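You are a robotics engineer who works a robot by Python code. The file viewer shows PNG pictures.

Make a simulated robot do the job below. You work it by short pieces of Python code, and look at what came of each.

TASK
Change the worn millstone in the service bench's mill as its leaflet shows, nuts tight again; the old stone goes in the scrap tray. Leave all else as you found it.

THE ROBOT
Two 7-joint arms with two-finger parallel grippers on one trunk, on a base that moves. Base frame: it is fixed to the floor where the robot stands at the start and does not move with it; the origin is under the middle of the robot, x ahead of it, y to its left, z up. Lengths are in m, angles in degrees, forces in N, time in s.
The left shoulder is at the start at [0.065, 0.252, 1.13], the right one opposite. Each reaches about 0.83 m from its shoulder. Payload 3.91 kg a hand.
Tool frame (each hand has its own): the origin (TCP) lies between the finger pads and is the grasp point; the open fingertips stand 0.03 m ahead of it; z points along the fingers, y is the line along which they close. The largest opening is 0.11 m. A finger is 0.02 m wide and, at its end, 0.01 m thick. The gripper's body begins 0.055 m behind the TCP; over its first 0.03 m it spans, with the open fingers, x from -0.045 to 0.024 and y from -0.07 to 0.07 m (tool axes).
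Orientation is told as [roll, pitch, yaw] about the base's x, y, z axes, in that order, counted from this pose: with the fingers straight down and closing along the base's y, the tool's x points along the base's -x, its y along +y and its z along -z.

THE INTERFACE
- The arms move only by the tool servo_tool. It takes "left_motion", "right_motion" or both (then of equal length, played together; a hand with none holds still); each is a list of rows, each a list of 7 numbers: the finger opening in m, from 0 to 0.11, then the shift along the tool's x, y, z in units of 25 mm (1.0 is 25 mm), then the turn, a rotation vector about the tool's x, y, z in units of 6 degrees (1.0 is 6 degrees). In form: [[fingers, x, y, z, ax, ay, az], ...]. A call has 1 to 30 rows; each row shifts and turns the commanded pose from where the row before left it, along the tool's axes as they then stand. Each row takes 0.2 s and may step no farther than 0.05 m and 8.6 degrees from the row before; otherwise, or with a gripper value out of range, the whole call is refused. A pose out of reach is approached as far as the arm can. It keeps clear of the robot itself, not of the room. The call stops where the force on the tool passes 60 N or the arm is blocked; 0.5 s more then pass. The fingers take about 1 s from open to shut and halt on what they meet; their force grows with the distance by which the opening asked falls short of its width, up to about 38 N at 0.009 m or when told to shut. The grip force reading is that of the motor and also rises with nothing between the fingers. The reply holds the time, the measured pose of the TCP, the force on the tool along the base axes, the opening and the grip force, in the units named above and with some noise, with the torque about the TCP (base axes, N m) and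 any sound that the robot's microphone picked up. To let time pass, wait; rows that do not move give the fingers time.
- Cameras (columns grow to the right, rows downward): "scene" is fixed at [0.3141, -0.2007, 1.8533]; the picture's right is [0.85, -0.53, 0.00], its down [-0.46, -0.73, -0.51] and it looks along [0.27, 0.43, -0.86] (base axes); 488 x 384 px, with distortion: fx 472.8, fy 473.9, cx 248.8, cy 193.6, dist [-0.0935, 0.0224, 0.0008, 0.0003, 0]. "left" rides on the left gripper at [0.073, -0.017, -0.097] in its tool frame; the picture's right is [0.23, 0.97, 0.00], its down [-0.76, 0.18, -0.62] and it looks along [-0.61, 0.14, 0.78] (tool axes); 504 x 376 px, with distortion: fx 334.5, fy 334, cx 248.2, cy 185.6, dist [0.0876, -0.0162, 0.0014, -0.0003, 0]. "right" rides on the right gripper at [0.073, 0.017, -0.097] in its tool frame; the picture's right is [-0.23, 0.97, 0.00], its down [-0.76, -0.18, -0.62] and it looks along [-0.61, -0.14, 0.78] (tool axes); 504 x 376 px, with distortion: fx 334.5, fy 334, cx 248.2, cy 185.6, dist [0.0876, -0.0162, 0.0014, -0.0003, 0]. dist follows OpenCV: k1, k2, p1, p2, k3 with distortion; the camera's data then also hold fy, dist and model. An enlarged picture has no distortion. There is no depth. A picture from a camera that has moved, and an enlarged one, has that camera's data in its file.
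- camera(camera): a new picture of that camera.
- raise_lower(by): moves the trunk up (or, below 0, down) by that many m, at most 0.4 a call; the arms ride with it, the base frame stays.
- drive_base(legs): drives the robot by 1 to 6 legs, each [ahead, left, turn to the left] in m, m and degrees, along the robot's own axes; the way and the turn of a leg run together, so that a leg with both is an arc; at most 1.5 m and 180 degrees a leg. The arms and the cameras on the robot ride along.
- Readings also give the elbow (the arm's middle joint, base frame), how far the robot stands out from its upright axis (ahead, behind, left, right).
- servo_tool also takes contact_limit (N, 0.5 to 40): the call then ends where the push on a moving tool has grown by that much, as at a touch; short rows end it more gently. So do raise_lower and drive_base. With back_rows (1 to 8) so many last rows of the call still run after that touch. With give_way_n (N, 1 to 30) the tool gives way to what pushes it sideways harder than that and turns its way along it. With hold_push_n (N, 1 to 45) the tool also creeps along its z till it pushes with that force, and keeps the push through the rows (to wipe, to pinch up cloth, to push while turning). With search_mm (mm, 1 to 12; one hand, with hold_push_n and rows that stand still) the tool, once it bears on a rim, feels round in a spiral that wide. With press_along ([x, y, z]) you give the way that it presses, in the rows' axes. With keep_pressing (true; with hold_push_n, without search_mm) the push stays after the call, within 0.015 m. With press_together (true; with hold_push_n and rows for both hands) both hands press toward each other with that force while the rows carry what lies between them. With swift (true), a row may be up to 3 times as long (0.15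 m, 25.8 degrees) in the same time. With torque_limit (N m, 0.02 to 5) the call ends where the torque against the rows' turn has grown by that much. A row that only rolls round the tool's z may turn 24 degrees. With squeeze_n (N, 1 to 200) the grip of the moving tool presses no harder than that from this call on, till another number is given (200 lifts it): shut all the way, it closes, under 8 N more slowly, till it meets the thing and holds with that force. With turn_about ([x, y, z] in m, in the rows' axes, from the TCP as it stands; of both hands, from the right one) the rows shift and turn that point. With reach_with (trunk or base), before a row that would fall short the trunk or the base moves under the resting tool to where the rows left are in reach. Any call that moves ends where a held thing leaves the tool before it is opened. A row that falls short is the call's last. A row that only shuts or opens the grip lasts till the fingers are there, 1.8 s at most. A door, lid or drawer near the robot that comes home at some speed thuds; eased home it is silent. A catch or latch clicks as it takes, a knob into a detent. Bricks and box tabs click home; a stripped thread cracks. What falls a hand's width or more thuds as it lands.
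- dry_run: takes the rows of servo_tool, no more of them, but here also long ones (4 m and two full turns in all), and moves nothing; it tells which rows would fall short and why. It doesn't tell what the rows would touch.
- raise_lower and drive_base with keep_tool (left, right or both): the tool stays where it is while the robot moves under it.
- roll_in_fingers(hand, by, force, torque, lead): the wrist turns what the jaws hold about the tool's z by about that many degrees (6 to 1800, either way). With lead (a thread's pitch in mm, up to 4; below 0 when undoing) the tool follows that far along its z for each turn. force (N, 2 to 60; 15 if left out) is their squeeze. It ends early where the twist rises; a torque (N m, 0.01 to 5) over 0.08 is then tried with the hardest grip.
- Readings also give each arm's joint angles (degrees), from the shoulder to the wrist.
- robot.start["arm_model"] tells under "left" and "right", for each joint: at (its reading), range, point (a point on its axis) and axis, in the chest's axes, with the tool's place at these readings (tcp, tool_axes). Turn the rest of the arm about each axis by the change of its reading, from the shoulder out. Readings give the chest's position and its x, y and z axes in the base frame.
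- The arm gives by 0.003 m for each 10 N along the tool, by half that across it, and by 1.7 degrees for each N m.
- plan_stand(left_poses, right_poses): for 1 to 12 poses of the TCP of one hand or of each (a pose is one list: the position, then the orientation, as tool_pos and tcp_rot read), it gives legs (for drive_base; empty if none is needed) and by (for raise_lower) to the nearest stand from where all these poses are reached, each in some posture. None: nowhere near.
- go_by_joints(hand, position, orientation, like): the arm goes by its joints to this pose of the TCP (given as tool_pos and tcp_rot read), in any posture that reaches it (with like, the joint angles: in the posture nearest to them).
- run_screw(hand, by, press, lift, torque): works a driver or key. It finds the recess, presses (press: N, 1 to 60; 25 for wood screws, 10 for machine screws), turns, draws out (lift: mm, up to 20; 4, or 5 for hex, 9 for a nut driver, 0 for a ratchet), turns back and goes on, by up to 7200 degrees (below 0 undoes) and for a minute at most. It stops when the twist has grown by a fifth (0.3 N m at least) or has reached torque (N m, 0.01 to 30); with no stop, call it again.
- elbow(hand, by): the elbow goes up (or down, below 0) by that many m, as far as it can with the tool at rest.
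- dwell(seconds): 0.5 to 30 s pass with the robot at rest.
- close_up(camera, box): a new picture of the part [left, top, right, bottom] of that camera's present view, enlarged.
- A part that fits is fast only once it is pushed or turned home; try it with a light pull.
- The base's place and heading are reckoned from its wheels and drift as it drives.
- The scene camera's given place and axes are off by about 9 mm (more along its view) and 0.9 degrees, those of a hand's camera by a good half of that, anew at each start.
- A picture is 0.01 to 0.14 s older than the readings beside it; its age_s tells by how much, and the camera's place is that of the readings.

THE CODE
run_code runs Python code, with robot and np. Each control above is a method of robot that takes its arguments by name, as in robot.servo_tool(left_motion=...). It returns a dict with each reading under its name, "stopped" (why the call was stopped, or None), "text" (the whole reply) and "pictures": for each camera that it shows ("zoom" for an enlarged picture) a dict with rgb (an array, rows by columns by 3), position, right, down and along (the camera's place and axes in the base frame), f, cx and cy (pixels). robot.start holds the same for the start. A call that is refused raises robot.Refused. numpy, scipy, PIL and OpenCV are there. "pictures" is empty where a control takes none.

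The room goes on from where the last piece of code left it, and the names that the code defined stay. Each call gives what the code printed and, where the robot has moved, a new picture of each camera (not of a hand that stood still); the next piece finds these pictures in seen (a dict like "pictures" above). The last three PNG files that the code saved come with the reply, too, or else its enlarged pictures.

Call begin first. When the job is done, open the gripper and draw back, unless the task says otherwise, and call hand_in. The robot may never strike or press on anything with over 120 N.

Request:
begin()

```text
The code runs in /workdir/runs/start0.
t: 0.0
left_tool_pos: [0.3201, 0.4128, 1.1246]
left_tcp_rot: [0.0, -0.1, 0.1]
left_force: [-0.2, 0.0, 0.1]
left_ft_torque: [-0.01, -0.01, -0.02]
left_width: 0.1098
left_gripper_force: 0.1
left_joint angles: [46.4, 115.9, 2.4, 124.4, 123.1, -93.6, 31.7]
left_elbow: [0.046, 0.5519, 1.2777]
right_tool_pos: [0.4278, -0.3458, 1.1816]
right_tcp_rot: [0.0, 0.0, 0.1]
right_force: [-0.8, -0.6, -0.5]
right_ft_torque: [0.0, 0.02, -0.01]
right_width: 0.11
right_gripper_force: 0.0
right_joint angles: [8.7, 129.9, 37.6, 103.3, 129.4, -92.6, 33.9]
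right_elbow: [0.16, -0.4936, 1.3365]
trunk travel left (down, up): [-0.393, 0.121]
robot x, y, heading: [0.0029, -0.002, -0.1]
stands out: [0.479, 0.293, 0.631, 0.577]
chest position: [0.0478, 0.0005, 1.1392]
chest axes: [[0.8877, 0.0, -0.4605], [0.0, 1.0, 0.0], [0.4605, 0.0, 0.8877]]
at 0 s; pictures: scene, right, left
```

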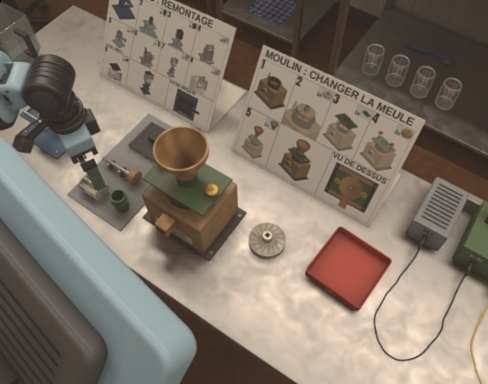

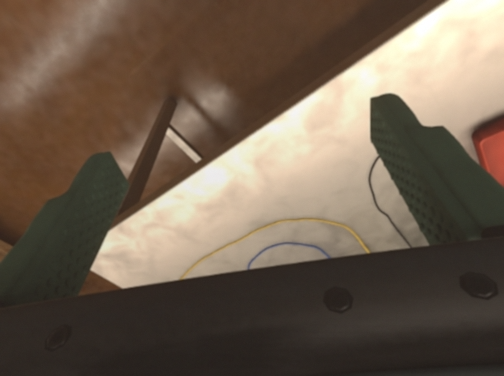

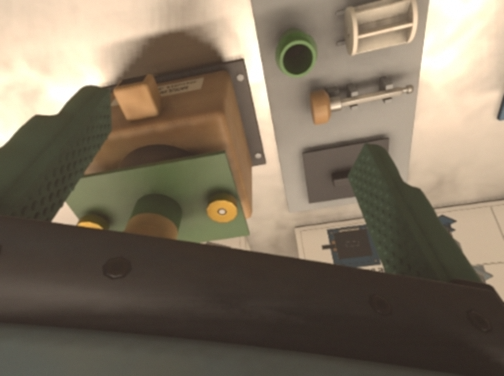

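```python
from PIL import Image
def sv(p,name):
    Image.fromarray(np.asarray(p['rgb']).astype('uint8')).save(name)
def zoom(cam,box,name):
    r=robot.close_up(camera=cam,box=box)
    p=r['pictures']['zoom']; sv(p,name); return p
z=zoom('scene',[230,40,430,230],'a.png'); print(z['rgb'].shape, {k:v for k,v in z.items() if k!='rgb'})
zoom('scene',[90,0,240,135],'b.png')
zoom('scene',[60,100,300,280],'c.png')
print(robot.start.keys())
print({k:v for k,v in robot.start['pictures']['left'].items() if k!='rgb'})
print(robot.start['arm_model'])
```

```text
(385, 488, 3) {'position': array([ 0.3141, -0.2007,  1.8533]), 'right': array([ 0.8454, -0.5341,  0.    ]), 'down': array([-0.4606, -0.7291, -0.5063]), 'along': array([ 0.2704,  0.428 , -0.8624]), 'f': 940.0, 'cx': 78.4, 'cy': 312.0, 'age_s': 0.069}
dict_keys(['stopped', 'text', 't', 'left_tool_pos', 'left_tcp_rot', 'left_force', 'left_ft_torque', 'left_width', 'left_gripper_force', 'left_joint angles', 'left_elbow', 'right_tool_pos', 'right_tcp_rot', 'right_force', 'right_ft_torque', 'right_width', 'right_gripper_force', 'right_joint angles', 'right_elbow', 'trunk travel left (down, up)', 'robot x, y, heading', 'stands out', 'chest position', 'chest axes', 'pictures', 'arm_model'])
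{'position': array([0.2455, 0.3951, 1.2207]), 'right': array([-0.2302,  0.9732,  0.0011]), 'down': array([0.7604, 0.1792, 0.6242]), 'along': array([ 0.6073,  0.1446, -0.7812]), 'f': 334.5, 'cx': 248.2, 'cy': 185.6, 'fy': 334.0, 'dist': array([ 0.0876, -0.0162,  0.0014, -0.0003,  0.    ]), 'model': 'radial', 'age_s': 0.037}
{'left': {'at': [46.41, 115.94, 2.44, 124.37, 123.1, -93.65, 31.73], 'range': [[-66.0, 170.0], [-23.0, 147.0], [-147.0, 147.0], [2.0, 144.0], [-164.0, 164.0], [-115.0, 115.0], [-172.0, 172.0]], 'point': [[0.02, 0.182, 0.0], [0.02, 0.252, 0.0], [-0.0116, 0.3418, 0.0301], [-0.0656, 0.5507, 0.1229], [0.009, 0.5212, 0.1872], [0.1603, 0.412, 0.2809], [0.1857, 0.412, 0.2321]], 'axis': [[0.0, -1.0, 0.0], [0.6895, 0.0, 0.7243], [0.3168, -0.8992, -0.3016], [0.6801, 0.437, -0.5886], [-0.7246, 0.523, -0.4488], [-0.465, -0.8517, -0.2418], [-0.4616, 0.0002, 0.8871]], 'slides': [False, False, False, False, False, False, False], 'tcp': [0.248, 0.412, 0.1124], 'tool_axes': [[-0.8871, -0.0021, -0.4616], [-0.0018, 1.0, -0.0011], [0.4616, -0.0002, -0.8871]]}, 'right': {'at': [8.74, 129.85, 37.59, 103.26, 129.42, -92.62, 33.86], 'range': [[-66.0, 170.0], [-23.0, 147.0], [-147.0, 147.0], [2.0, 144.0], [-164.0, 164.0], [-115.0, 115.0], [-172.0, 172.0]], 'point': [[0.02, -0.182, 0.0], [0.02, -0.252, 0.0], [0.0103, -0.3286, 0.0632], [0.0089, -0.4958, 0.2283], [0.0813, -0.4608, 0.2923], [0.2307, -0.3445, 0.3806], [0.2561, -0.3445, 0.3318]], 'axis': [[0.0, -1.0, 0.0], [-0.9884, 0.0, -0.152], [-0.0974, -0.7677, 0.6333], [-0.6954, 0.5077, 0.5085], [0.7153, 0.5566, 0.4225], [0.4946, -0.8304, 0.2567], [0.4606, -0.0001, -0.8876]], 'slides': [False, False, False, False, False, False, False], 'tcp': [0.3182, -0.3445, 0.2119], 'tool_axes': [[-0.8876, -0.0001, -0.4606], [0.0, 1.0, -0.0001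], [0.4606, -0.0001, -0.8876]]}}
at 0 s; pictures: a.png, b.png, c.png
```

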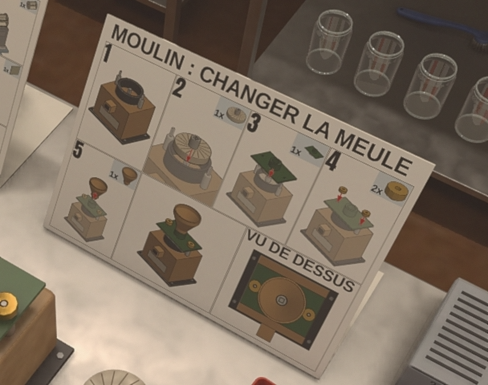

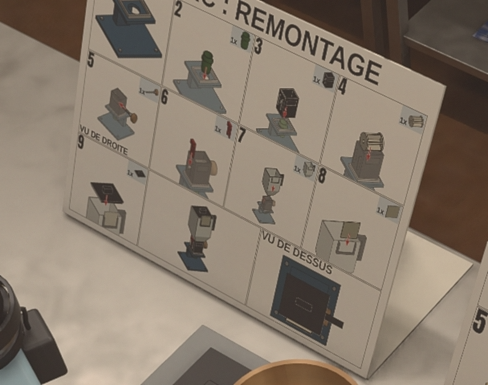

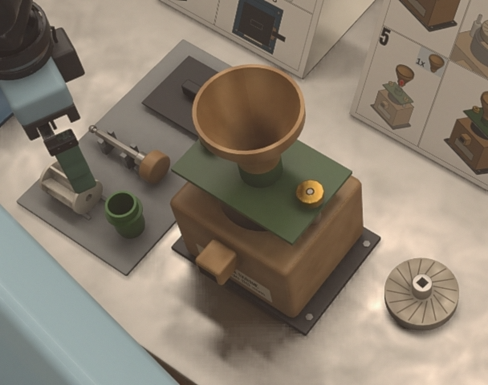

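```python
def zoom(cam,box,name,s=2):
    r=robot.close_up(camera=cam,box=box)
    p=r['pictures']['zoom']
    im=Image.fromarray(np.asarray(p['rgb']).astype('uint8'))
    im=im.resize((im.width*s,im.height*s),Image.BICUBIC); im.save(name)
    return p
zoom('scene',[250,65,335,145],'a.png')
zoom('scene',[318,90,405,178],'b.png')
zoom('scene',[235,120,385,220],'c.png');
```

```text
at 0 s; pictures: a.png, b.png, c.png
```

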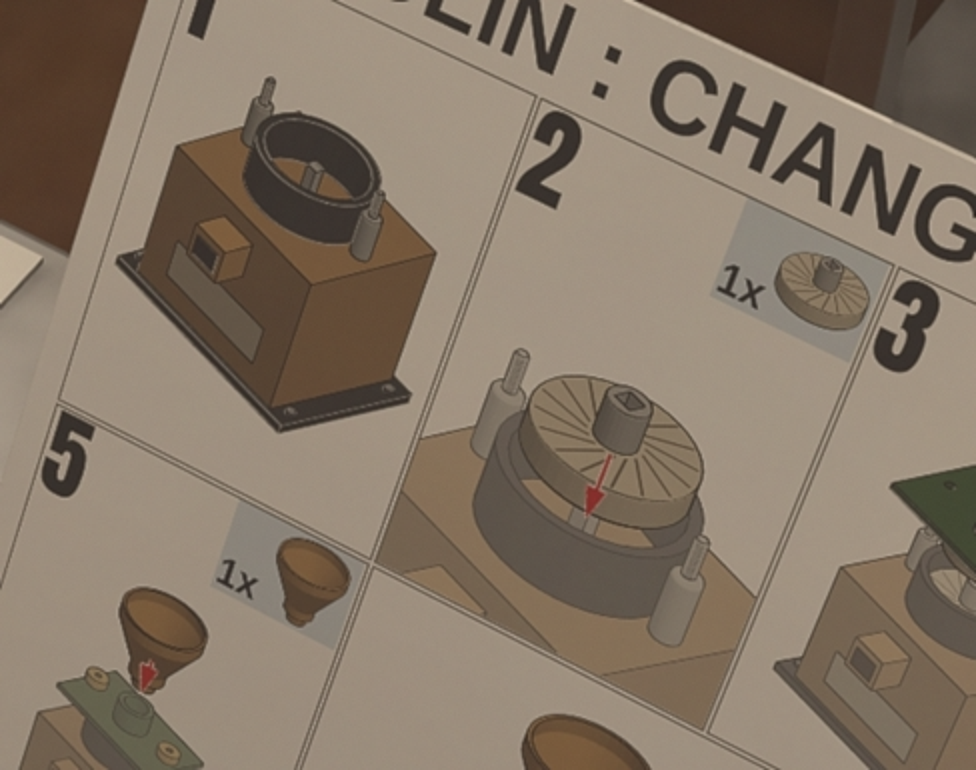

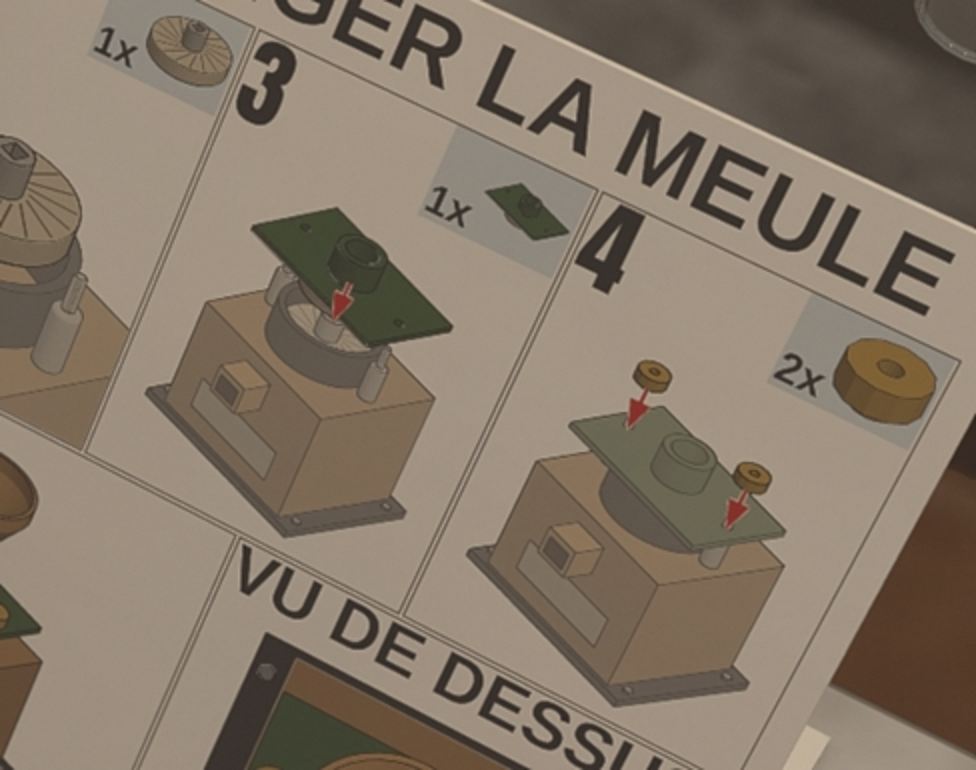

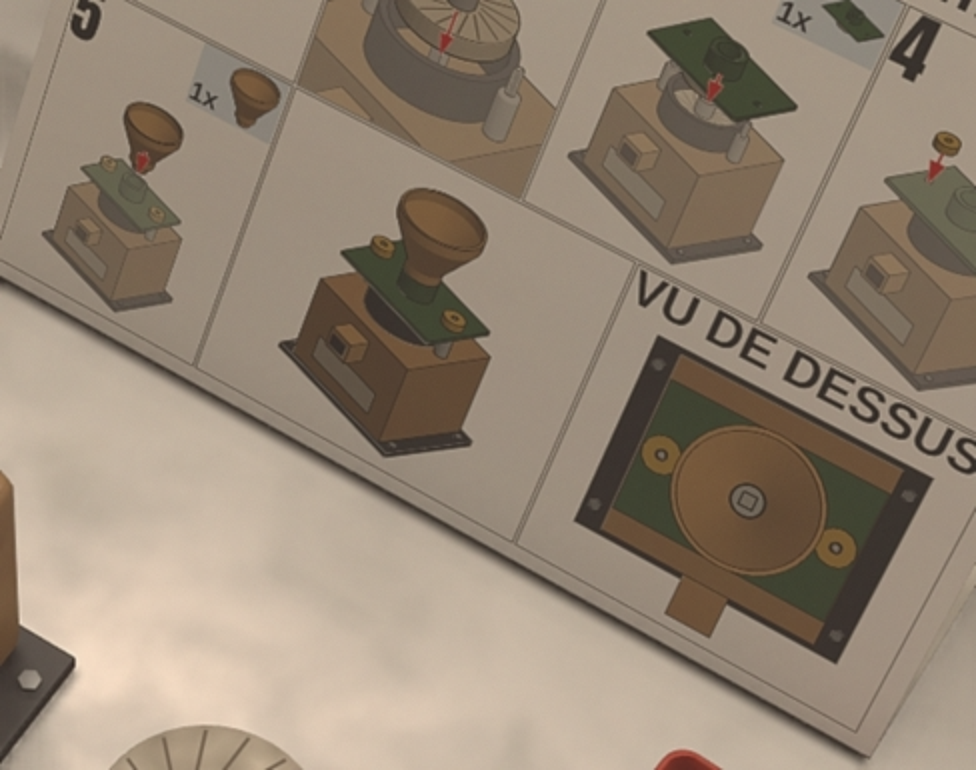

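```python
import cv2
from scipy.spatial.transform import Rotation as Rot
np.set_printoptions(precision=4,suppress=True)
def Kd(p):
    K=np.array([[p['f'],0,p['cx']],[0,p.get('fy',p['f']),p['cy']],[0,0,1.]])
    d=np.array(p['dist'],float) if 'dist' in p else np.zeros(5)
    return K,d
def Rc(p): return np.array([p['right'],p['down'],p['along']],float).T
def ray(p,u,v):
    K,d=Kd(p)
    x=cv2.undistortPoints(np.array([[[u,v]]],float),K,d)[0,0]
    w=Rc(p)@np.array([x[0],x[1],1.]); return np.array(p['position'],float),w/np.linalg.norm(w)
def onz(p,u,v,z):
    o,w=ray(p,u,v); return o+w*(z-o[2])/w[2]
def proj(p,X):
    K,d=Kd(p); X=np.atleast_2d(X).astype(float)
    c=(X-np.array(p['position']))@Rc(p)
    return cv2.projectPoints(c,np.zeros(3),np.zeros(3),K,d)[0][:,0].squeeze()
def tri(rays):
    A=np.zeros((3,3));b=np.zeros(3)
    for o,w in rays:
        M=np.eye(3)-np.outer(w,w);A+=M;b+=M@o
    X=np.linalg.solve(A,b)
    return X,[round(float(np.linalg.norm((np.eye(3)-np.outer(w,w))@(X-o))),4) for o,w in rays]
S=robot.start['pictures']['scene']; L=robot.start['pictures']['left']
print(tri([ray(S,211.5,189.5),ray(L,92,221)]))
print(tri([ray(S,164,221),ray(L,137,100)]))
print(tri([ray(S,119,197),ray(L,297,59)]))
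zs=zoom('scene',[130,115,300,270],'a.png')
zl=zoom('left',[50,30,290,260],'b.png')
zoom('scene',[240,200,400,320],'c.png');
```

```text
(array([0.5295, 0.2936, 0.9633]), [0.0001, 0.0001])
(array([0.4139, 0.3183, 0.8948]), [0.0017, 0.0017])
(array([0.3559, 0.4786, 0.8248]), [0.0027, 0.0027])
at 0 s; pictures: a.png, b.png, c.png
```

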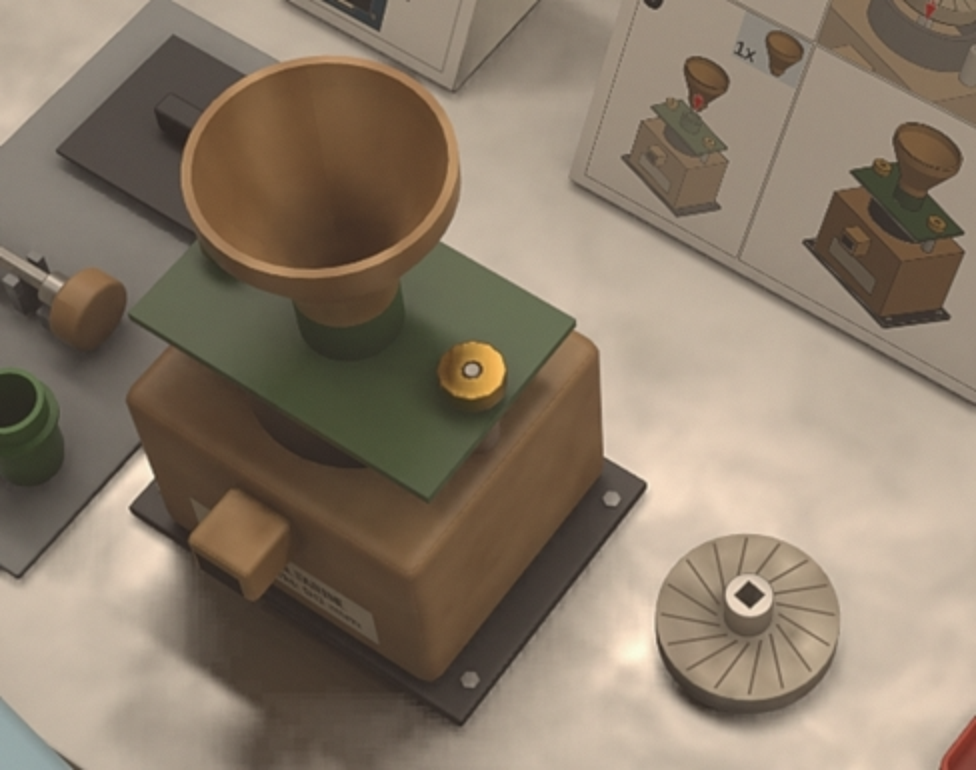

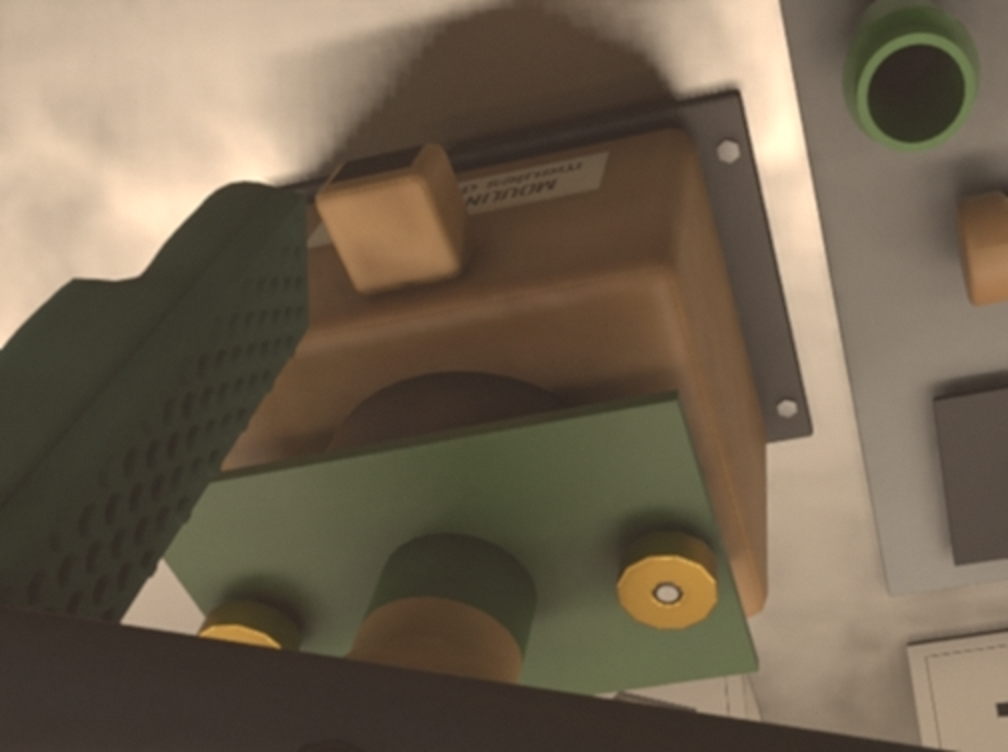

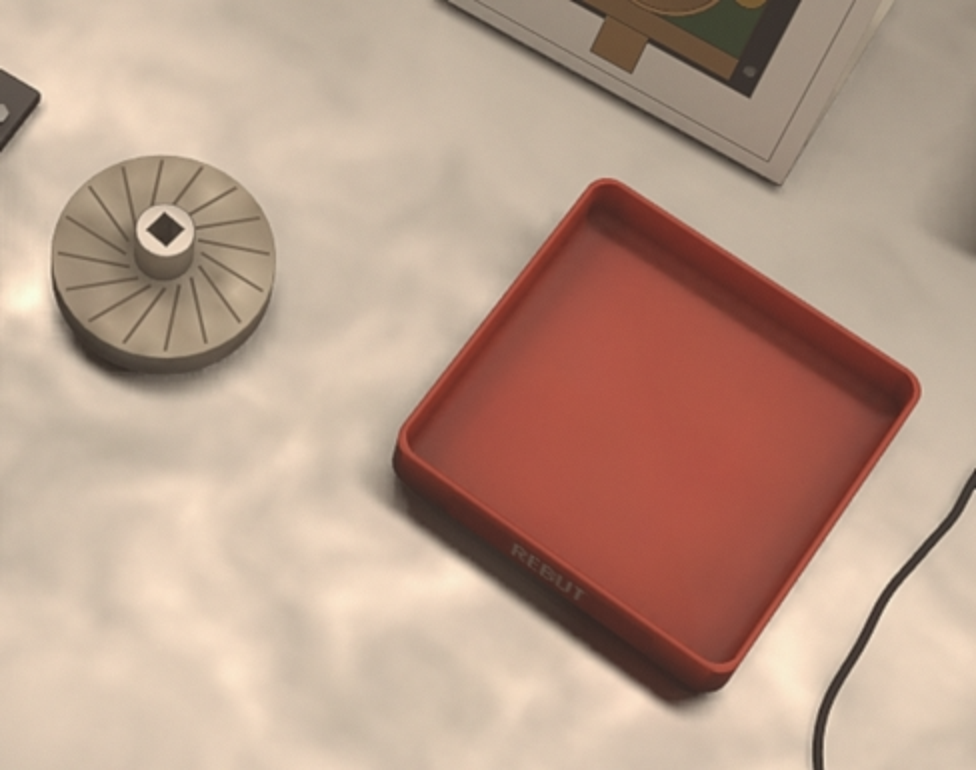

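```python
def zr(p,u,v,s=2): return ray(p,(u+0.5)/s-0.5,(v+0.5)/s-0.5)
def zz(p,u,v,z,s=2): return onz(p,(u+0.5)/s-0.5,(v+0.5)/s-0.5,z)
print('base FL',tri([zr(zs,131,509),zr(zl,738,91)]))
print('plate FL',tri([zr(zs,130,319),zr(zl,678,399)]))
for n,uv in dict(FL=(130,319),FR=(428,493),BR=(576,321)).items(): print(n,zz(zs,*uv,0.953))
for n,uv in dict(FL=(678,399),BL=(757,668)).items(): print(n,zz(zl,*uv,0.953))
print('nutL',zz(zl,667,593,0.965),'nutR',zz(zs,472,370,0.965))
for z in (1.03,1.05,1.07): print('hop',zz(zs,321,166,z),zz(zs,183,166,z),zz(zs,459,166,z))
print('stone',zz(zs,749,594,0.82),zz(zs,657,614,0.8),zz(zs,839,614,0.8))
for uv in [(342,226),(392,262),(358,309),(305,271)]: print('tray',onz(S,*uv,0.81))
for uv in [(100,168),(190,265),(300,378),(237,146),(368,224),(207,131),(100,78),(122,230),(68,193),(148,113)]: print(uv,onz(S,*uv,0.79))
```

```text
base FL (array([0.385 , 0.4215, 0.7764]), [0.0025, 0.0025])
plate FL (array([0.4169, 0.4117, 0.9512]), [0.0041, 0.0041])
FL [0.4138 0.4067 0.953 ]
FR [0.4844 0.2562 0.953 ]
BR [0.5849 0.2974 0.953 ]
FL [0.4197 0.4142 0.953 ]
BL [0.5231 0.4621 0.953 ]
nutL [0.4839 0.4236 0.965 ] nutR [0.529  0.2934 0.965 ]
hop [0.5095 0.3816 1.03  ] [0.4589 0.4135 1.03  ] [0.56   0.3496 1.03  ]
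hop [0.5047 0.3674 1.05  ] [0.4554 0.3986 1.05  ] [0.5541 0.3363 1.05  ]
hop [0.5    0.3533 1.07  ] [0.4519 0.3837 1.07  ] [0.5481 0.3229 1.07  ]
stone [0.6146 0.1913 0.82  ] [0.5759 0.2141 0.8   ] [0.6521 0.166  0.8   ]
tray [0.7863 0.116  0.81  ]
tray [ 0.8289 -0.0242  0.81  ]
tray [ 0.6887 -0.0694  0.81  ]
tray [0.6405 0.0695 0.81  ]
(100, 168) [0.3483 0.6115 0.79  ]
(190, 265) [0.422  0.2347 0.79  ]
(300, 378) [ 0.4958 -0.119   0.79  ]
(237, 146) [0.7014 0.4737 0.79  ]
(368, 224) [0.8548 0.091  0.79  ]
(207, 131) [0.657  0.5639 0.79  ]
(100, 78) [0.4791 0.924  0.79  ]
(122, 230) [0.3216 0.4078 0.79  ]
(68, 193) [0.244  0.5843 0.79  ]
(148, 113) [0.5441 0.7146 0.79  ]
at 0 s; pictures: none, as the robot has not moved
```

```python
Lp=[[0.484,0.424,0.985,0,0,24],[0.529,0.293,0.985,0,0,24],[0.506,0.358,1.1,0,0,24],[0.615,0.19,0.82,0,0,24],[0.506,0.358,0.93,0,0,24]]
T=[[0.72,0.04,0.82,0,0,24]]
for lp,rp in [(Lp,None),(Lp+T,None),(Lp,[[0.52,0.305,1.06,0,0,24],[0.52,0.305,1.13,0,0,24]]),(Lp+T,[[0.52,0.305,1.06,0,0,24],[0.52,0.305,1.13,0,0,24]])]:
    kw=dict(left_poses=lp)
    if rp: kw['right_poses']=rp
    try:
        r=robot.plan_stand(**kw); print(r['text'])
    except Exception as e: print(e)
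zoom('scene',[0,0,244,192],'a.png')
zoom('scene',[244,192,488,384],'b.png');
```

```text
legs: [[0.075, 0.0, 0.0]]
by: 0.0
legs: [[0.15, -0.075, 0.0]]
by: -0.1
legs: [[0.15, 0.225, 0.0]]
by: 0.0
legs: [[0.3, 0.075, 0.0], [0.0, 0.0, 15.0]]
by: 0.1
at 0 s; pictures: scene, a.png, b.png
```

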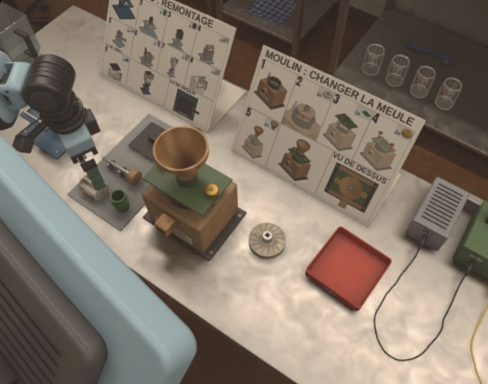

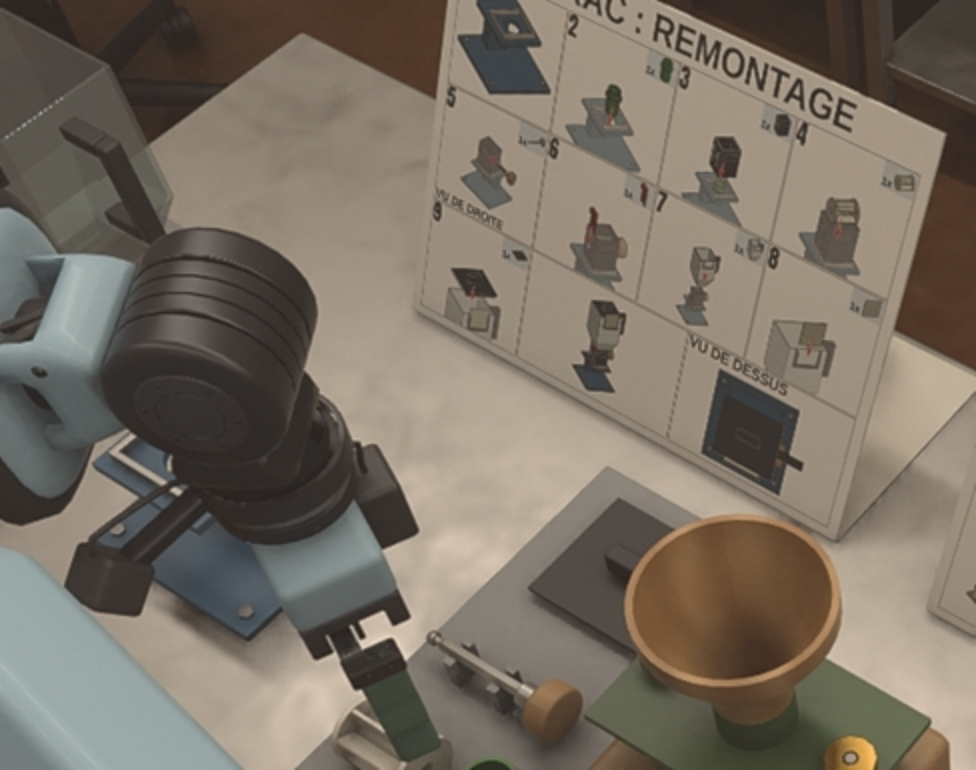

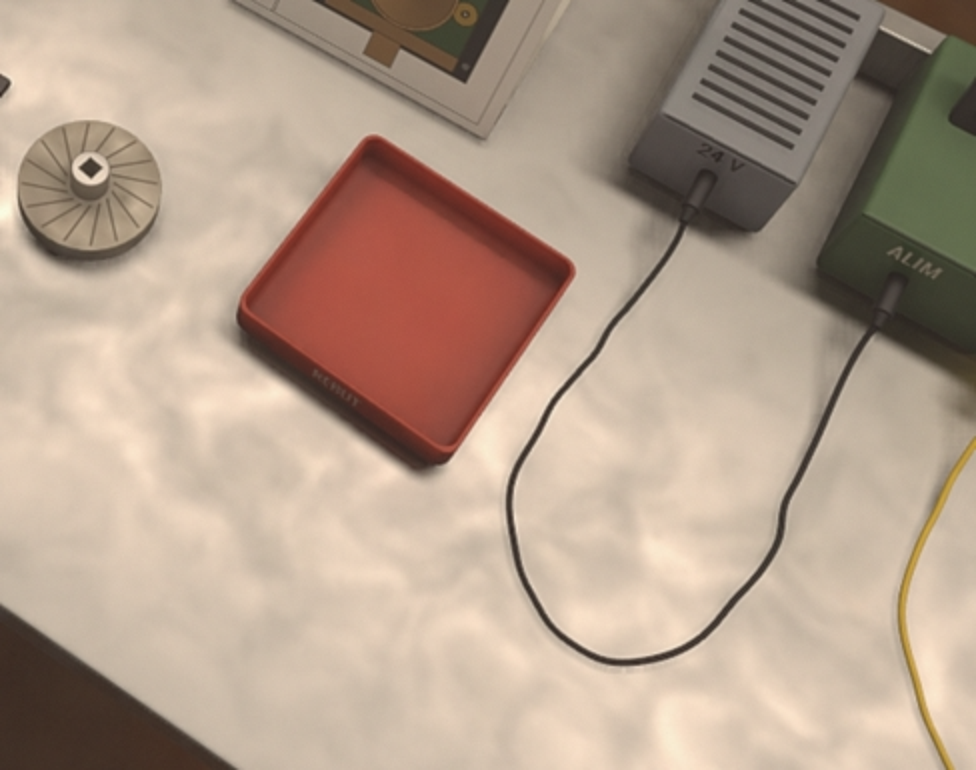

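```python
R0=np.diag([-1.,1,-1])
def RM(rpy): return Rot.from_euler('xyz',rpy,degrees=True).as_matrix()@R0
def RPY(R): return Rot.from_matrix(R@R0.T).as_euler('xyz',degrees=True)
st=dict(robot.start)
W={'left':0.11,'right':0.11}
pics={}
def upd(r):
    for k,v in r.items():
        if k!='pictures': st[k]=v
    for k,v in (r.get('pictures') or {}).items(): pics[k]=v
    return r
def pose(h): return np.array(st[h+'_tool_pos'],float),RM(st[h+'_tcp_rot'])
def rep(h):
    print(h,'t',st['t'],'pos',st[h+'_tool_pos'],'rot',st[h+'_tcp_rot'],'F',st[h+'_force'],'T',st[h+'_ft_torque'],'w',st[h+'_width'],'g',st[h+'_gripper_force'],'stop',st.get('stopped'))
def rows_to(h,pos,rpy=None,w=None,step=0.025,astep=6.,n=None):
    p,R=pose(h)
    pos=p if pos is None else np.array(pos,float)
    R1=R if rpy is None else (RM(rpy) if np.ndim(rpy)==1 else rpy)
    rv=Rot.from_matrix(R.T@R1).as_rotvec()
    if n is None: n=int(max(1,np.ceil(np.linalg.norm(pos-p)/step),np.ceil(np.degrees(np.linalg.norm(rv))/astep)))
    w=W[h] if w is None else w
    rows=[];Rk=R.copy();dR=Rot.from_rotvec(rv/n).as_matrix()
    for i in range(n):
        d=Rk.T@(pos-p)/n
        rows.append([float(w)]+[float(x) for x in d/0.025]+[float(x) for x in np.degrees(rv/n)/6])
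        Rk=Rk@dR
    return rows
def servo(h,rows,**kw):
    r=None
    for i in range(0,len(rows),30):
        r=upd(robot.servo_tool(**{h+'_motion':rows[i:i+30]},**kw))
        W[h]=rows[min(i+29,len(rows)-1)][0]
        if r['stopped']: break
    return r
def go(h,pos,rpy=None,w=None,step=0.025,astep=6.,quiet=False,**kw):
    r=servo(h,rows_to(h,pos,rpy,w,step,astep),**kw)
    if not quiet or r['stopped']: rep(h)
    return r
def dry(h,pos,rpy=None):
    rows=rows_to(h,pos,rpy,n=10)
    print(robot.dry_run(**{h+'_motion':rows})['text'])
def cam(c):
    p=robot.camera(camera=c)['pictures'][c]; pics[c]=p; return p
dry('right',[0.40,-0.40,1.18],[0,0,125])
dry('right',[0.40,-0.40,1.18],[0,0,100])
```

```text
every row is in reach
every row is in reach
at 0 s; pictures: scene
```

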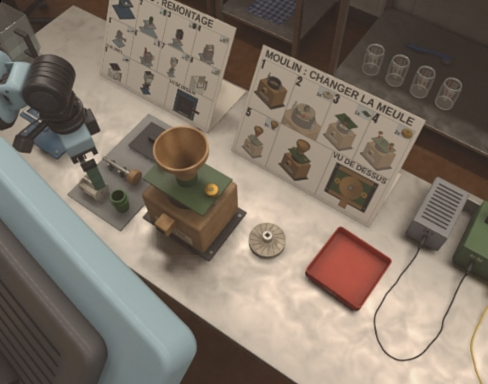

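```python
r=go('right',[0.40,-0.40,1.18],[0,0,120]); print(r['text'])
```

```text
right t 4.5 pos [0.3995, -0.3989, 1.1784] rot [-0.1, -0.1, 120.1] F [-0.3, 0.3, 0.1] T [0.0, 0.03, 0.0] w 0.11 g 0.0 stop None
t: 4.5
left_tool_pos: [0.3201, 0.4127, 1.1248]
left_tcp_rot: [0.0, -0.1, 0.1]
left_force: [-0.5, 0.4, -0.4]
left_ft_torque: [0.01, 0.0, 0.02]
left_width: 0.1098
left_gripper_force: 0.0
left_joint angles: [46.6, 116.0, 2.6, 124.3, 123.3, -93.8, 31.7]
left_elbow: [0.0485, 0.5501, 1.2745]
right_tool_pos: [0.3995, -0.3989, 1.1784]
right_tcp_rot: [-0.1, -0.1, 120.1]
right_force: [-0.3, 0.3, 0.1]
right_ft_torque: [0.0, 0.03, 0.0]
right_width: 0.11
right_gripper_force: 0.0
right_joint angles: [2.5, 114.2, 52.9, 105.3, 119.2, -106.9, -84.5]
right_elbow: [0.1491, -0.5468, 1.2622]
right joints allow a turn about the tool's z of: [280.0, -90.0]
trunk travel left (down, up): [-0.393, 0.121]
robot x, y, heading: [0.0029, -0.002, -0.1]
stands out: [0.466, 0.294, 0.63, 0.622]
chest position: [0.047, 0.0007, 1.1374]
chest axes: [[0.887, 0.0, -0.4618], [0.0, 1.0, 0.0], [0.4618, 0.0, 0.887]]
at 4 s; pictures: scene, right
```

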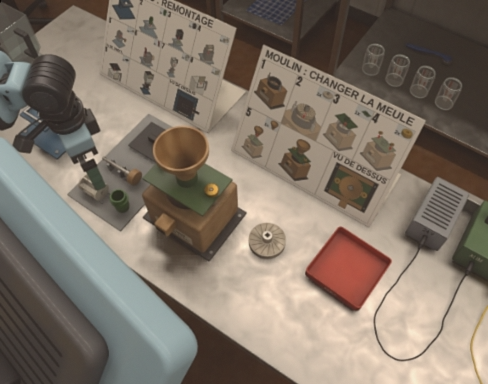

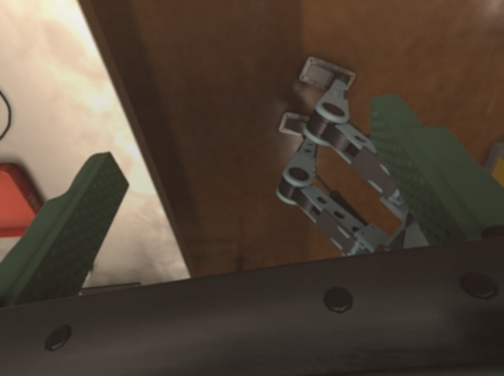

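```python
p=cam('right')
print(onz(p,89,0,0.78),onz(p,190,275,0.78), onz(p,330,120,0.45),onz(p,293,180,0.45))
go('right',[0.38,-0.33,1.18],[0,0,0])
go('left',[0.28,0.42,1.24],[0,0,50])
```

```text
[ 0.5895 -0.3229  0.78  ] [0.3597 0.2108 0.78  ] [ 0.0847 -0.1212  0.45  ] [0.1037 0.0996 0.45  ]
right t 9.1 pos [0.3801, -0.3292, 1.1799] rot [-0.2, -0.1, -0.1] F [0.2, 0.8, 0.4] T [-0.01, -0.02, 0.0] w 0.11 g 0.0 stop None
left t 11.3 pos [0.2784, 0.419, 1.2407] rot [-0.1, -0.2, 50.2] F [-0.4, 0.5, -0.1] T [-0.01, 0.01, 0.0] w 0.1098 g 0.1 stop None
at 11 s; pictures: scene, right, left
```

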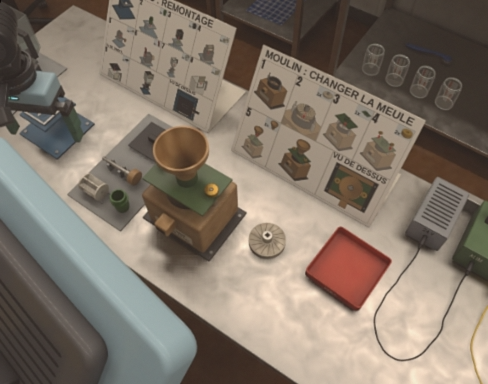

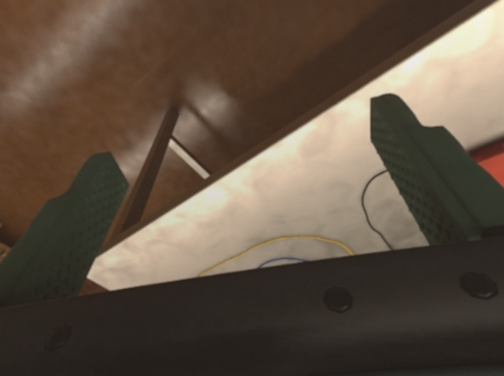

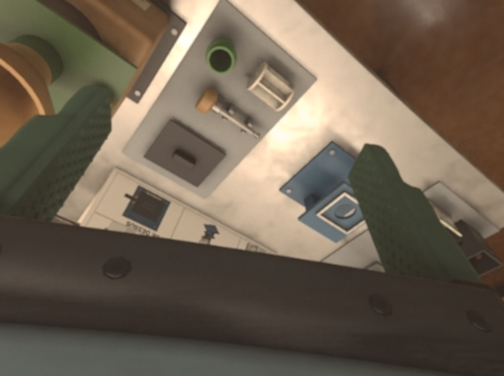

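```python
go('left',[0.30,0.36,1.24],[0,0,0])
r=upd(robot.drive_base(legs=[[0,0,23.5],[0.14,0.08,0]])); print(r['text'])
```

```text
left t 13.5 pos [0.2994, 0.3593, 1.2376] rot [0.0, 0.3, -0.5] F [0.0, 0.2, 0.1] T [0.01, 0.01, -0.03] w 0.1098 g 0.1 stop None
t: 16.0
left_tool_pos: [0.228, 0.5857, 1.2359]
left_tcp_rot: [-0.2, 0.6, 23.3]
left_force: [0.2, 0.2, -0.6]
left_ft_torque: [-0.03, 0.04, -0.03]
left_width: 0.1098
left_gripper_force: 0.1
left_joint angles: [41.0, 128.7, 21.1, 114.7, 140.8, -101.3, 32.5]
left_elbow: [-0.0698, 0.6129, 1.3469]
right_tool_pos: [0.5788, -0.0132, 1.1788]
right_tcp_rot: [-0.5, 0.2, 23.9]
right_force: [0.6, 1.1, -0.5]
right_ft_torque: [-0.05, 0.06, 0.05]
right_width: 0.11
right_gripper_force: 0.0
right_joint angles: [15.1, 126.1, 37.9, 113.1, 130.7, -93.9, 40.6]
right_elbow: [0.4196, -0.2809, 1.3304]
trunk travel left (down, up): [-0.393, 0.121]
robot x, y, heading: [0.0957, 0.1327, 23.8]
stands out: [0.437, 0.291, 0.589, 0.589]
chest position: [0.1419, 0.1534, 1.1391]
chest axes: [[0.811, 0.3561, -0.4642], [-0.403, 0.9152, -0.0019], [0.4241, 0.1887, 0.8857]]
at 16 s; pictures: scene, right, left
```

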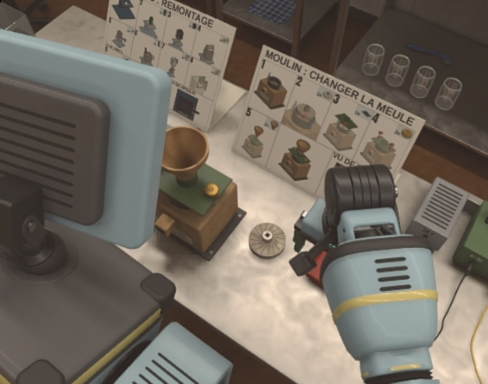

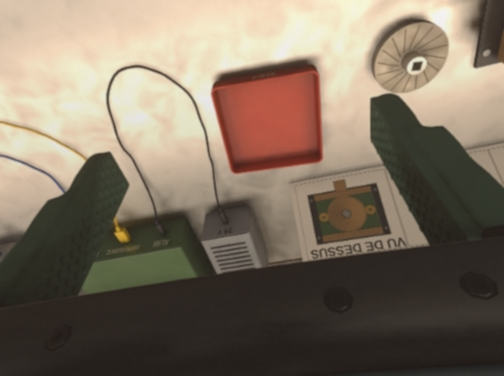

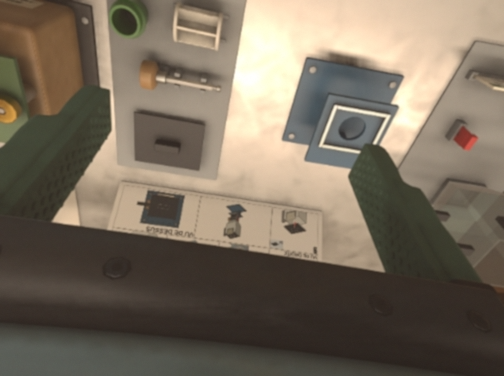

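```python
TH=23.5
U=np.array([np.cos(np.radians(TH)),np.sin(np.radians(TH)),0]);V=np.array([-U[1],U[0],0]);Z=np.array([0,0,1.])
def B(u,v,z): return u*U+v*V+z*Z
def toB(X): X=np.array(X); return np.stack([X@U,X@V,X@Z],-1)
print(toB([0.506,0.358,0.96]),toB(pose('right')[0]),toB(pose('left')[0]))
views=[]
def snap(h,name=None):
    upd(robot.dwell(seconds=0.5))
    p=dict(cam(h)); p['tp'],p['tR']=pose(h); p['h']=h; views.append(p)
    if name: Image.fromarray(p['rgb']).resize((1008,752),Image.BICUBIC).save(name)
    return p
dry('right',B(0.55,-0.04,1.10),[0,-25,TH+65])
go('right',B(0.55,-0.04,1.10),[0,-25,TH+65])
snap('right','a.png'); print(st['text'])
```

```text
[0.6068 0.1265 0.96  ] [ 0.5255 -0.2429  1.1788] [0.4426 0.4462 1.2359]
every row is in reach
right t 19.0 pos [0.5159, 0.1795, 1.1018] rot [-0.1, -25.2, 88.3] F [0.2, -0.1, 0.1] T [0.04, -0.01, 0.02] w 0.11 g 0.1 stop None
t: 19.5
left_tool_pos: [0.2256, 0.5806, 1.239]
left_tcp_rot: [0.0, 0.2, 23.4]
left_force: [0.3, -0.5, -0.2]
left_mean force: [0.43, -0.35, 0.46]
left_ft_torque: [0.01, -0.01, 0.01]
left_width: 0.1098
left_gripper_force: 0.0
left_joint angles: [41.1, 128.7, 21.2, 114.8, 140.8, -101.3, 32.5]
left_elbow: [-0.0698, 0.6129, 1.3469]
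right_tool_pos: [0.516, 0.1793, 1.1018]
right_tcp_rot: [0.0, -25.2, 88.2]
right_force: [0.2, 0.8, -0.3]
right_mean force: [-0.09, 0.06, 0.32]
right_ft_torque: [-0.03, -0.02, 0.0]
right_width: 0.11
right_gripper_force: 0.1
right_joint angles: [-8.8, 135.4, 57.0, 126.6, 122.9, -52.1, 3.2]
right_elbow: [0.4932, -0.205, 1.3234]
trunk travel left (down, up): [-0.393, 0.121]
robot x, y, heading: [0.0957, 0.1327, 23.8]
stands out: [0.474, 0.294, 0.586, 0.544]
chest position: [0.1383, 0.1505, 1.1378]
chest axes: [[0.8121, 0.3576, -0.4611], [-0.403, 0.9152, 0.0], [0.422, 0.1858, 0.8874]]
at 19 s; pictures: scene, right, left, a.png
```

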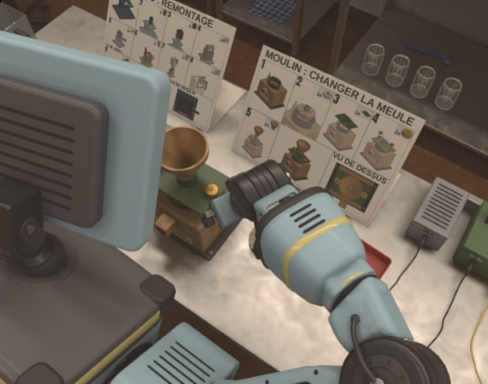

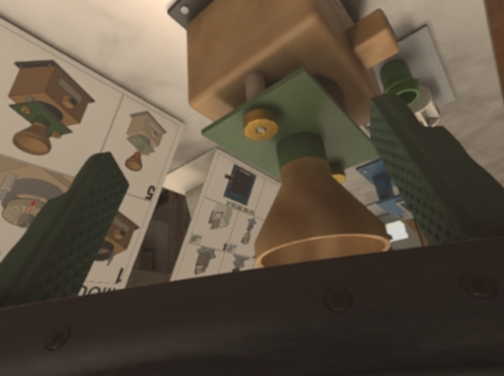

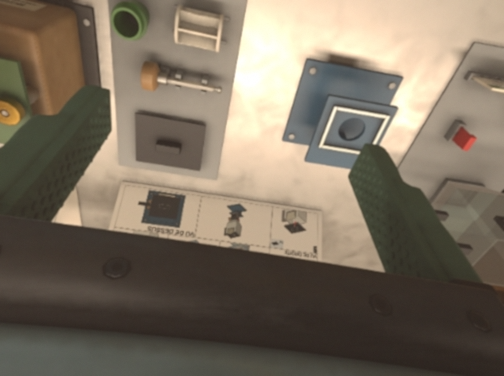

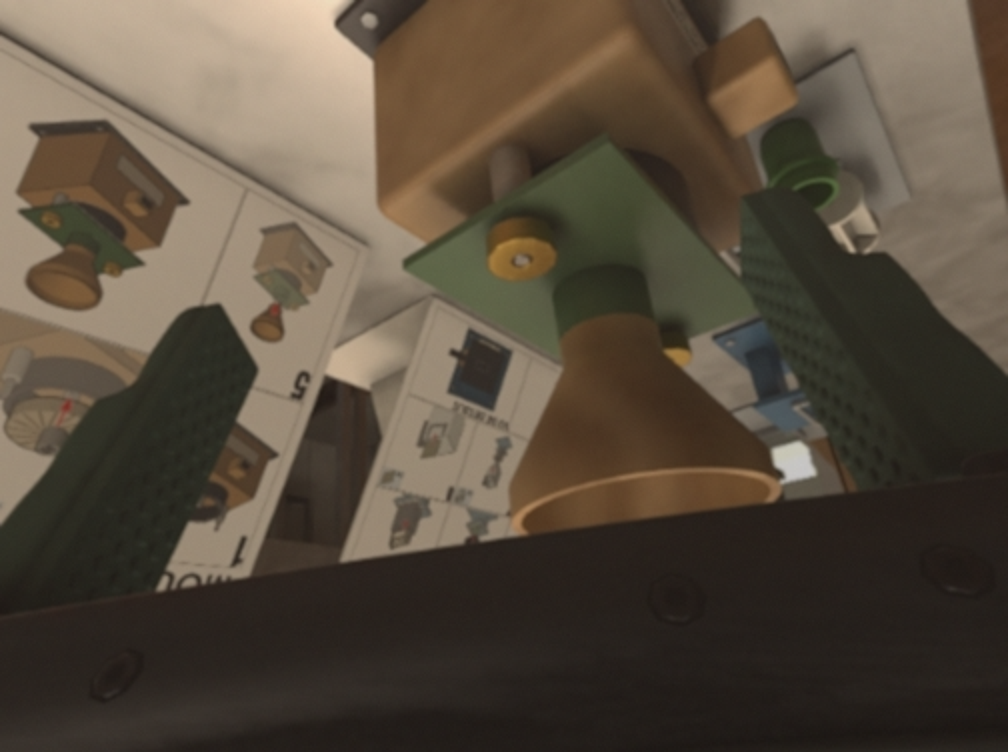

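```python
go('right',B(0.55,0.0,1.16),[0,-10,TH+65]); snap('right','a.png')
go('right',B(0.53,0.10,1.16),[0,-10,TH]); snap('right','b.png')
go('right',B(0.62,0.0,1.16),[0,-10,TH+100]); snap('right','c.png');
```

```text
right t 20.7 pos [0.5072, 0.2179, 1.1584] rot [-0.1, -10.8, 88.5] F [-0.5, 0.7, -0.1] T [0.0, 0.0, -0.04] w 0.11 g 0.1 stop None
right t 21.5 pos [0.5073, 0.2167, 1.1581] rot [-0.1, -10.7, 87.5] F [0.2, -0.3, 0.0] T [0.02, -0.05, 0.0] w 0.11 g 0.1 stop None
right t 22.5 pos [0.5119, 0.2187, 1.1567] rot [-0.1, -10.8, 89.7] F [-0.8, 0.3, 0.0] T [0.03, 0.0, 0.01] w 0.11 g 0.1 stop None
at 23 s; pictures: scene, right, a.png, b.png, c.png
```

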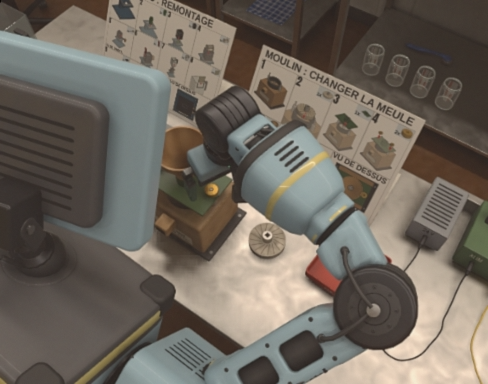

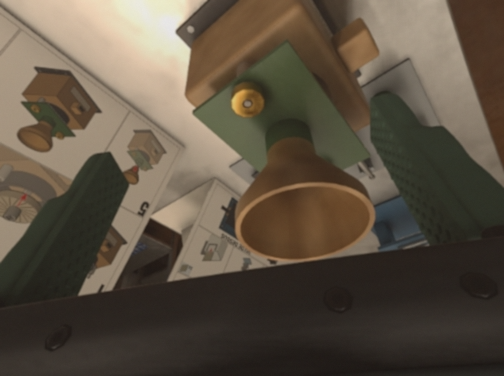

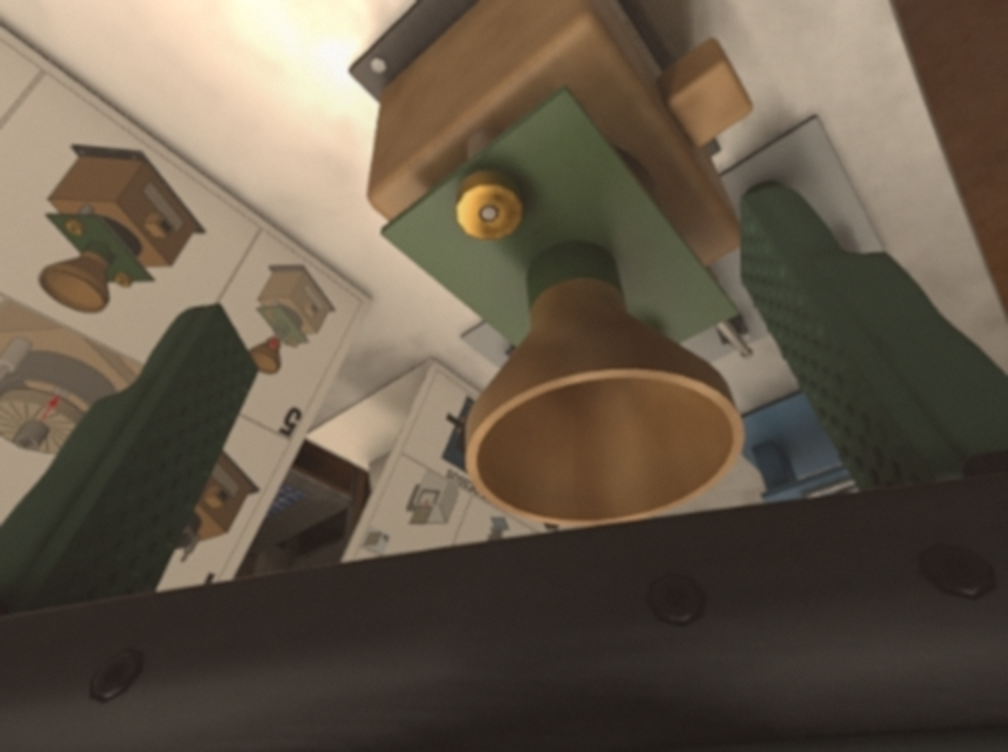

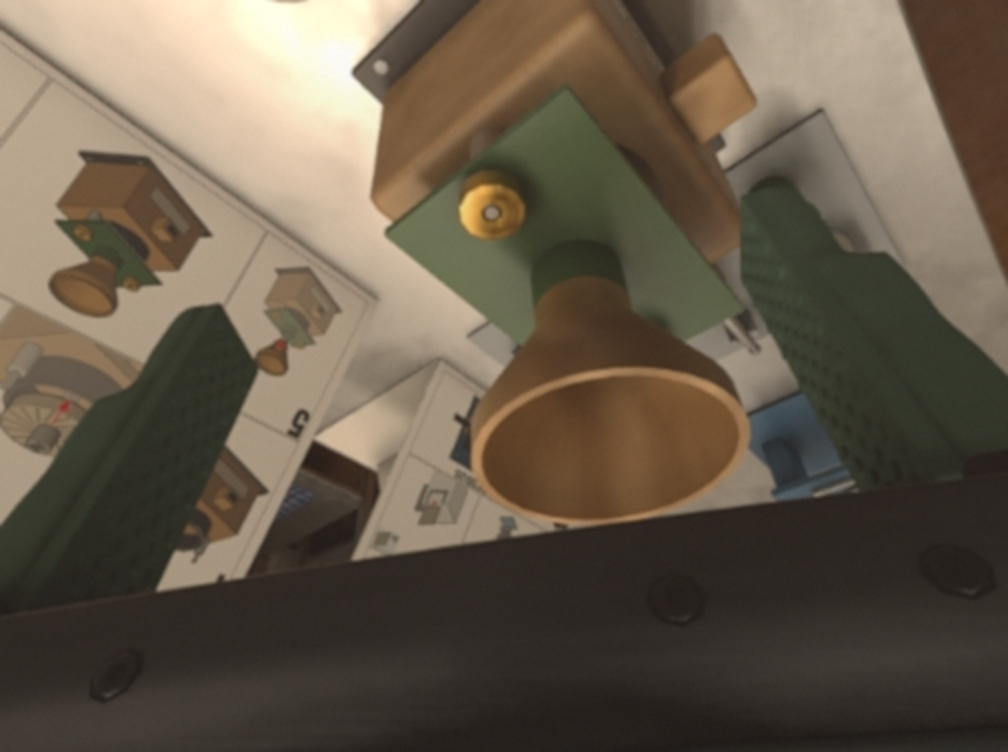

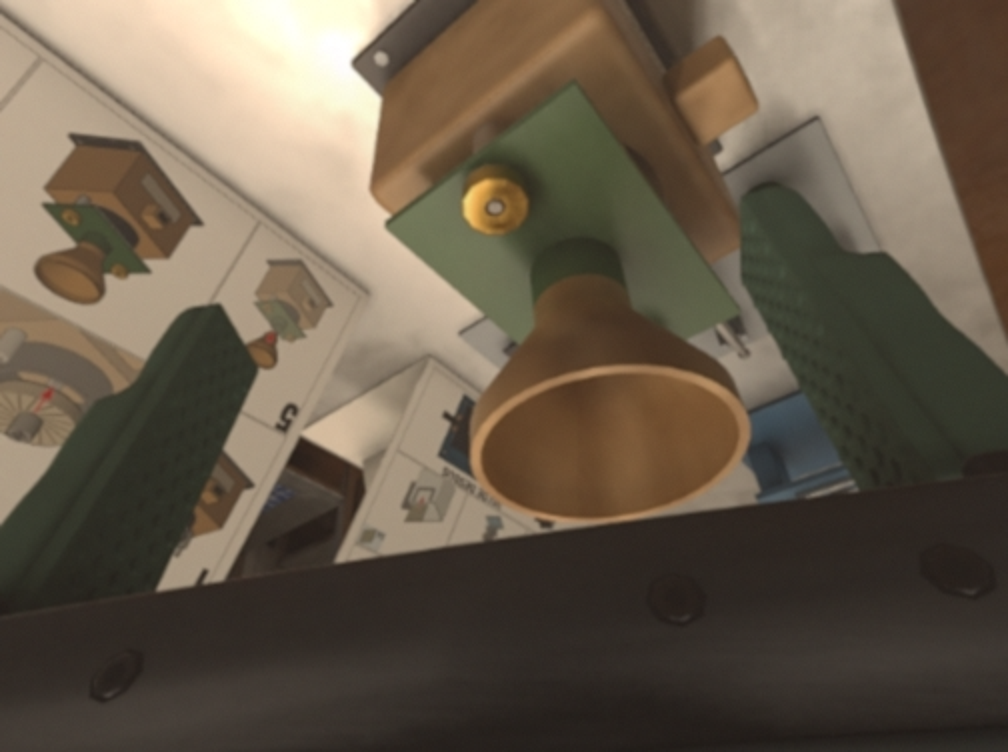

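```python
print(st['text'])
dry('right',B(0.53,0.10,1.16),[0,-10,TH])
print(rows_to('right',B(0.53,0.10,1.16),[0,-10,TH])[:2])
```

```text
t: 23.0
left_tool_pos: [0.2248, 0.5816, 1.2401]
left_tcp_rot: [0.0, 0.2, 23.4]
left_force: [0.6, -0.3, 0.3]
left_mean force: [0.03, -0.08, -0.18]
left_ft_torque: [0.02, 0.01, -0.05]
left_width: 0.1098
left_gripper_force: 0.0
left_joint angles: [41.1, 128.7, 21.2, 114.7, 140.8, -101.3, 32.5]
left_elbow: [-0.0698, 0.6129, 1.3469]
right_tool_pos: [0.5117, 0.2187, 1.1567]
right_tcp_rot: [-0.2, -10.8, 89.7]
right_force: [0.8, -0.3, -0.3]
right_mean force: [-0.34, -0.26, -0.08]
right_ft_torque: [0.0, 0.04, -0.01]
right_width: 0.11
right_gripper_force: 0.0
right_joint angles: [-29.0, 146.8, 88.9, 108.9, 120.0, -86.3, 11.6]
right_elbow: [0.5454, -0.1178, 1.2891]
trunk travel left (down, up): [-0.393, 0.121]
robot x, y, heading: [0.0957, 0.1327, 23.8]
stands out: [0.485, 0.294, 0.586, 0.47]
chest position: [0.1375, 0.1498, 1.1381]
chest axes: [[0.812, 0.3576, -0.4612], [-0.403, 0.9152, 0.0], [0.4221, 0.1858, 0.8873]]
right hand would fall short: row 1, 2, 3, 4, 5, 6, 7, 8, 9, 10 (row 1: joint 2 at its end (1 is at the shoulder); short by 0.01 m and 6.0 degrees; another posture of the arm reaches the last pose; with reach_with the robot looks for a place from which the rows are in reach)
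[[0.11, -0.27709746318718276, 0.22005670402445263, 0.04089292237008245, 0.16350660903542522, 0.011424277981451611, 0.9042717132665264], [0.11, -0.2550631599129241, 0.2459364621235853, 0.03658181575881065, 0.16350660903542522, 0.011424277981451611, 0.9042717132665264]]
at 23 s; pictures: scene
```

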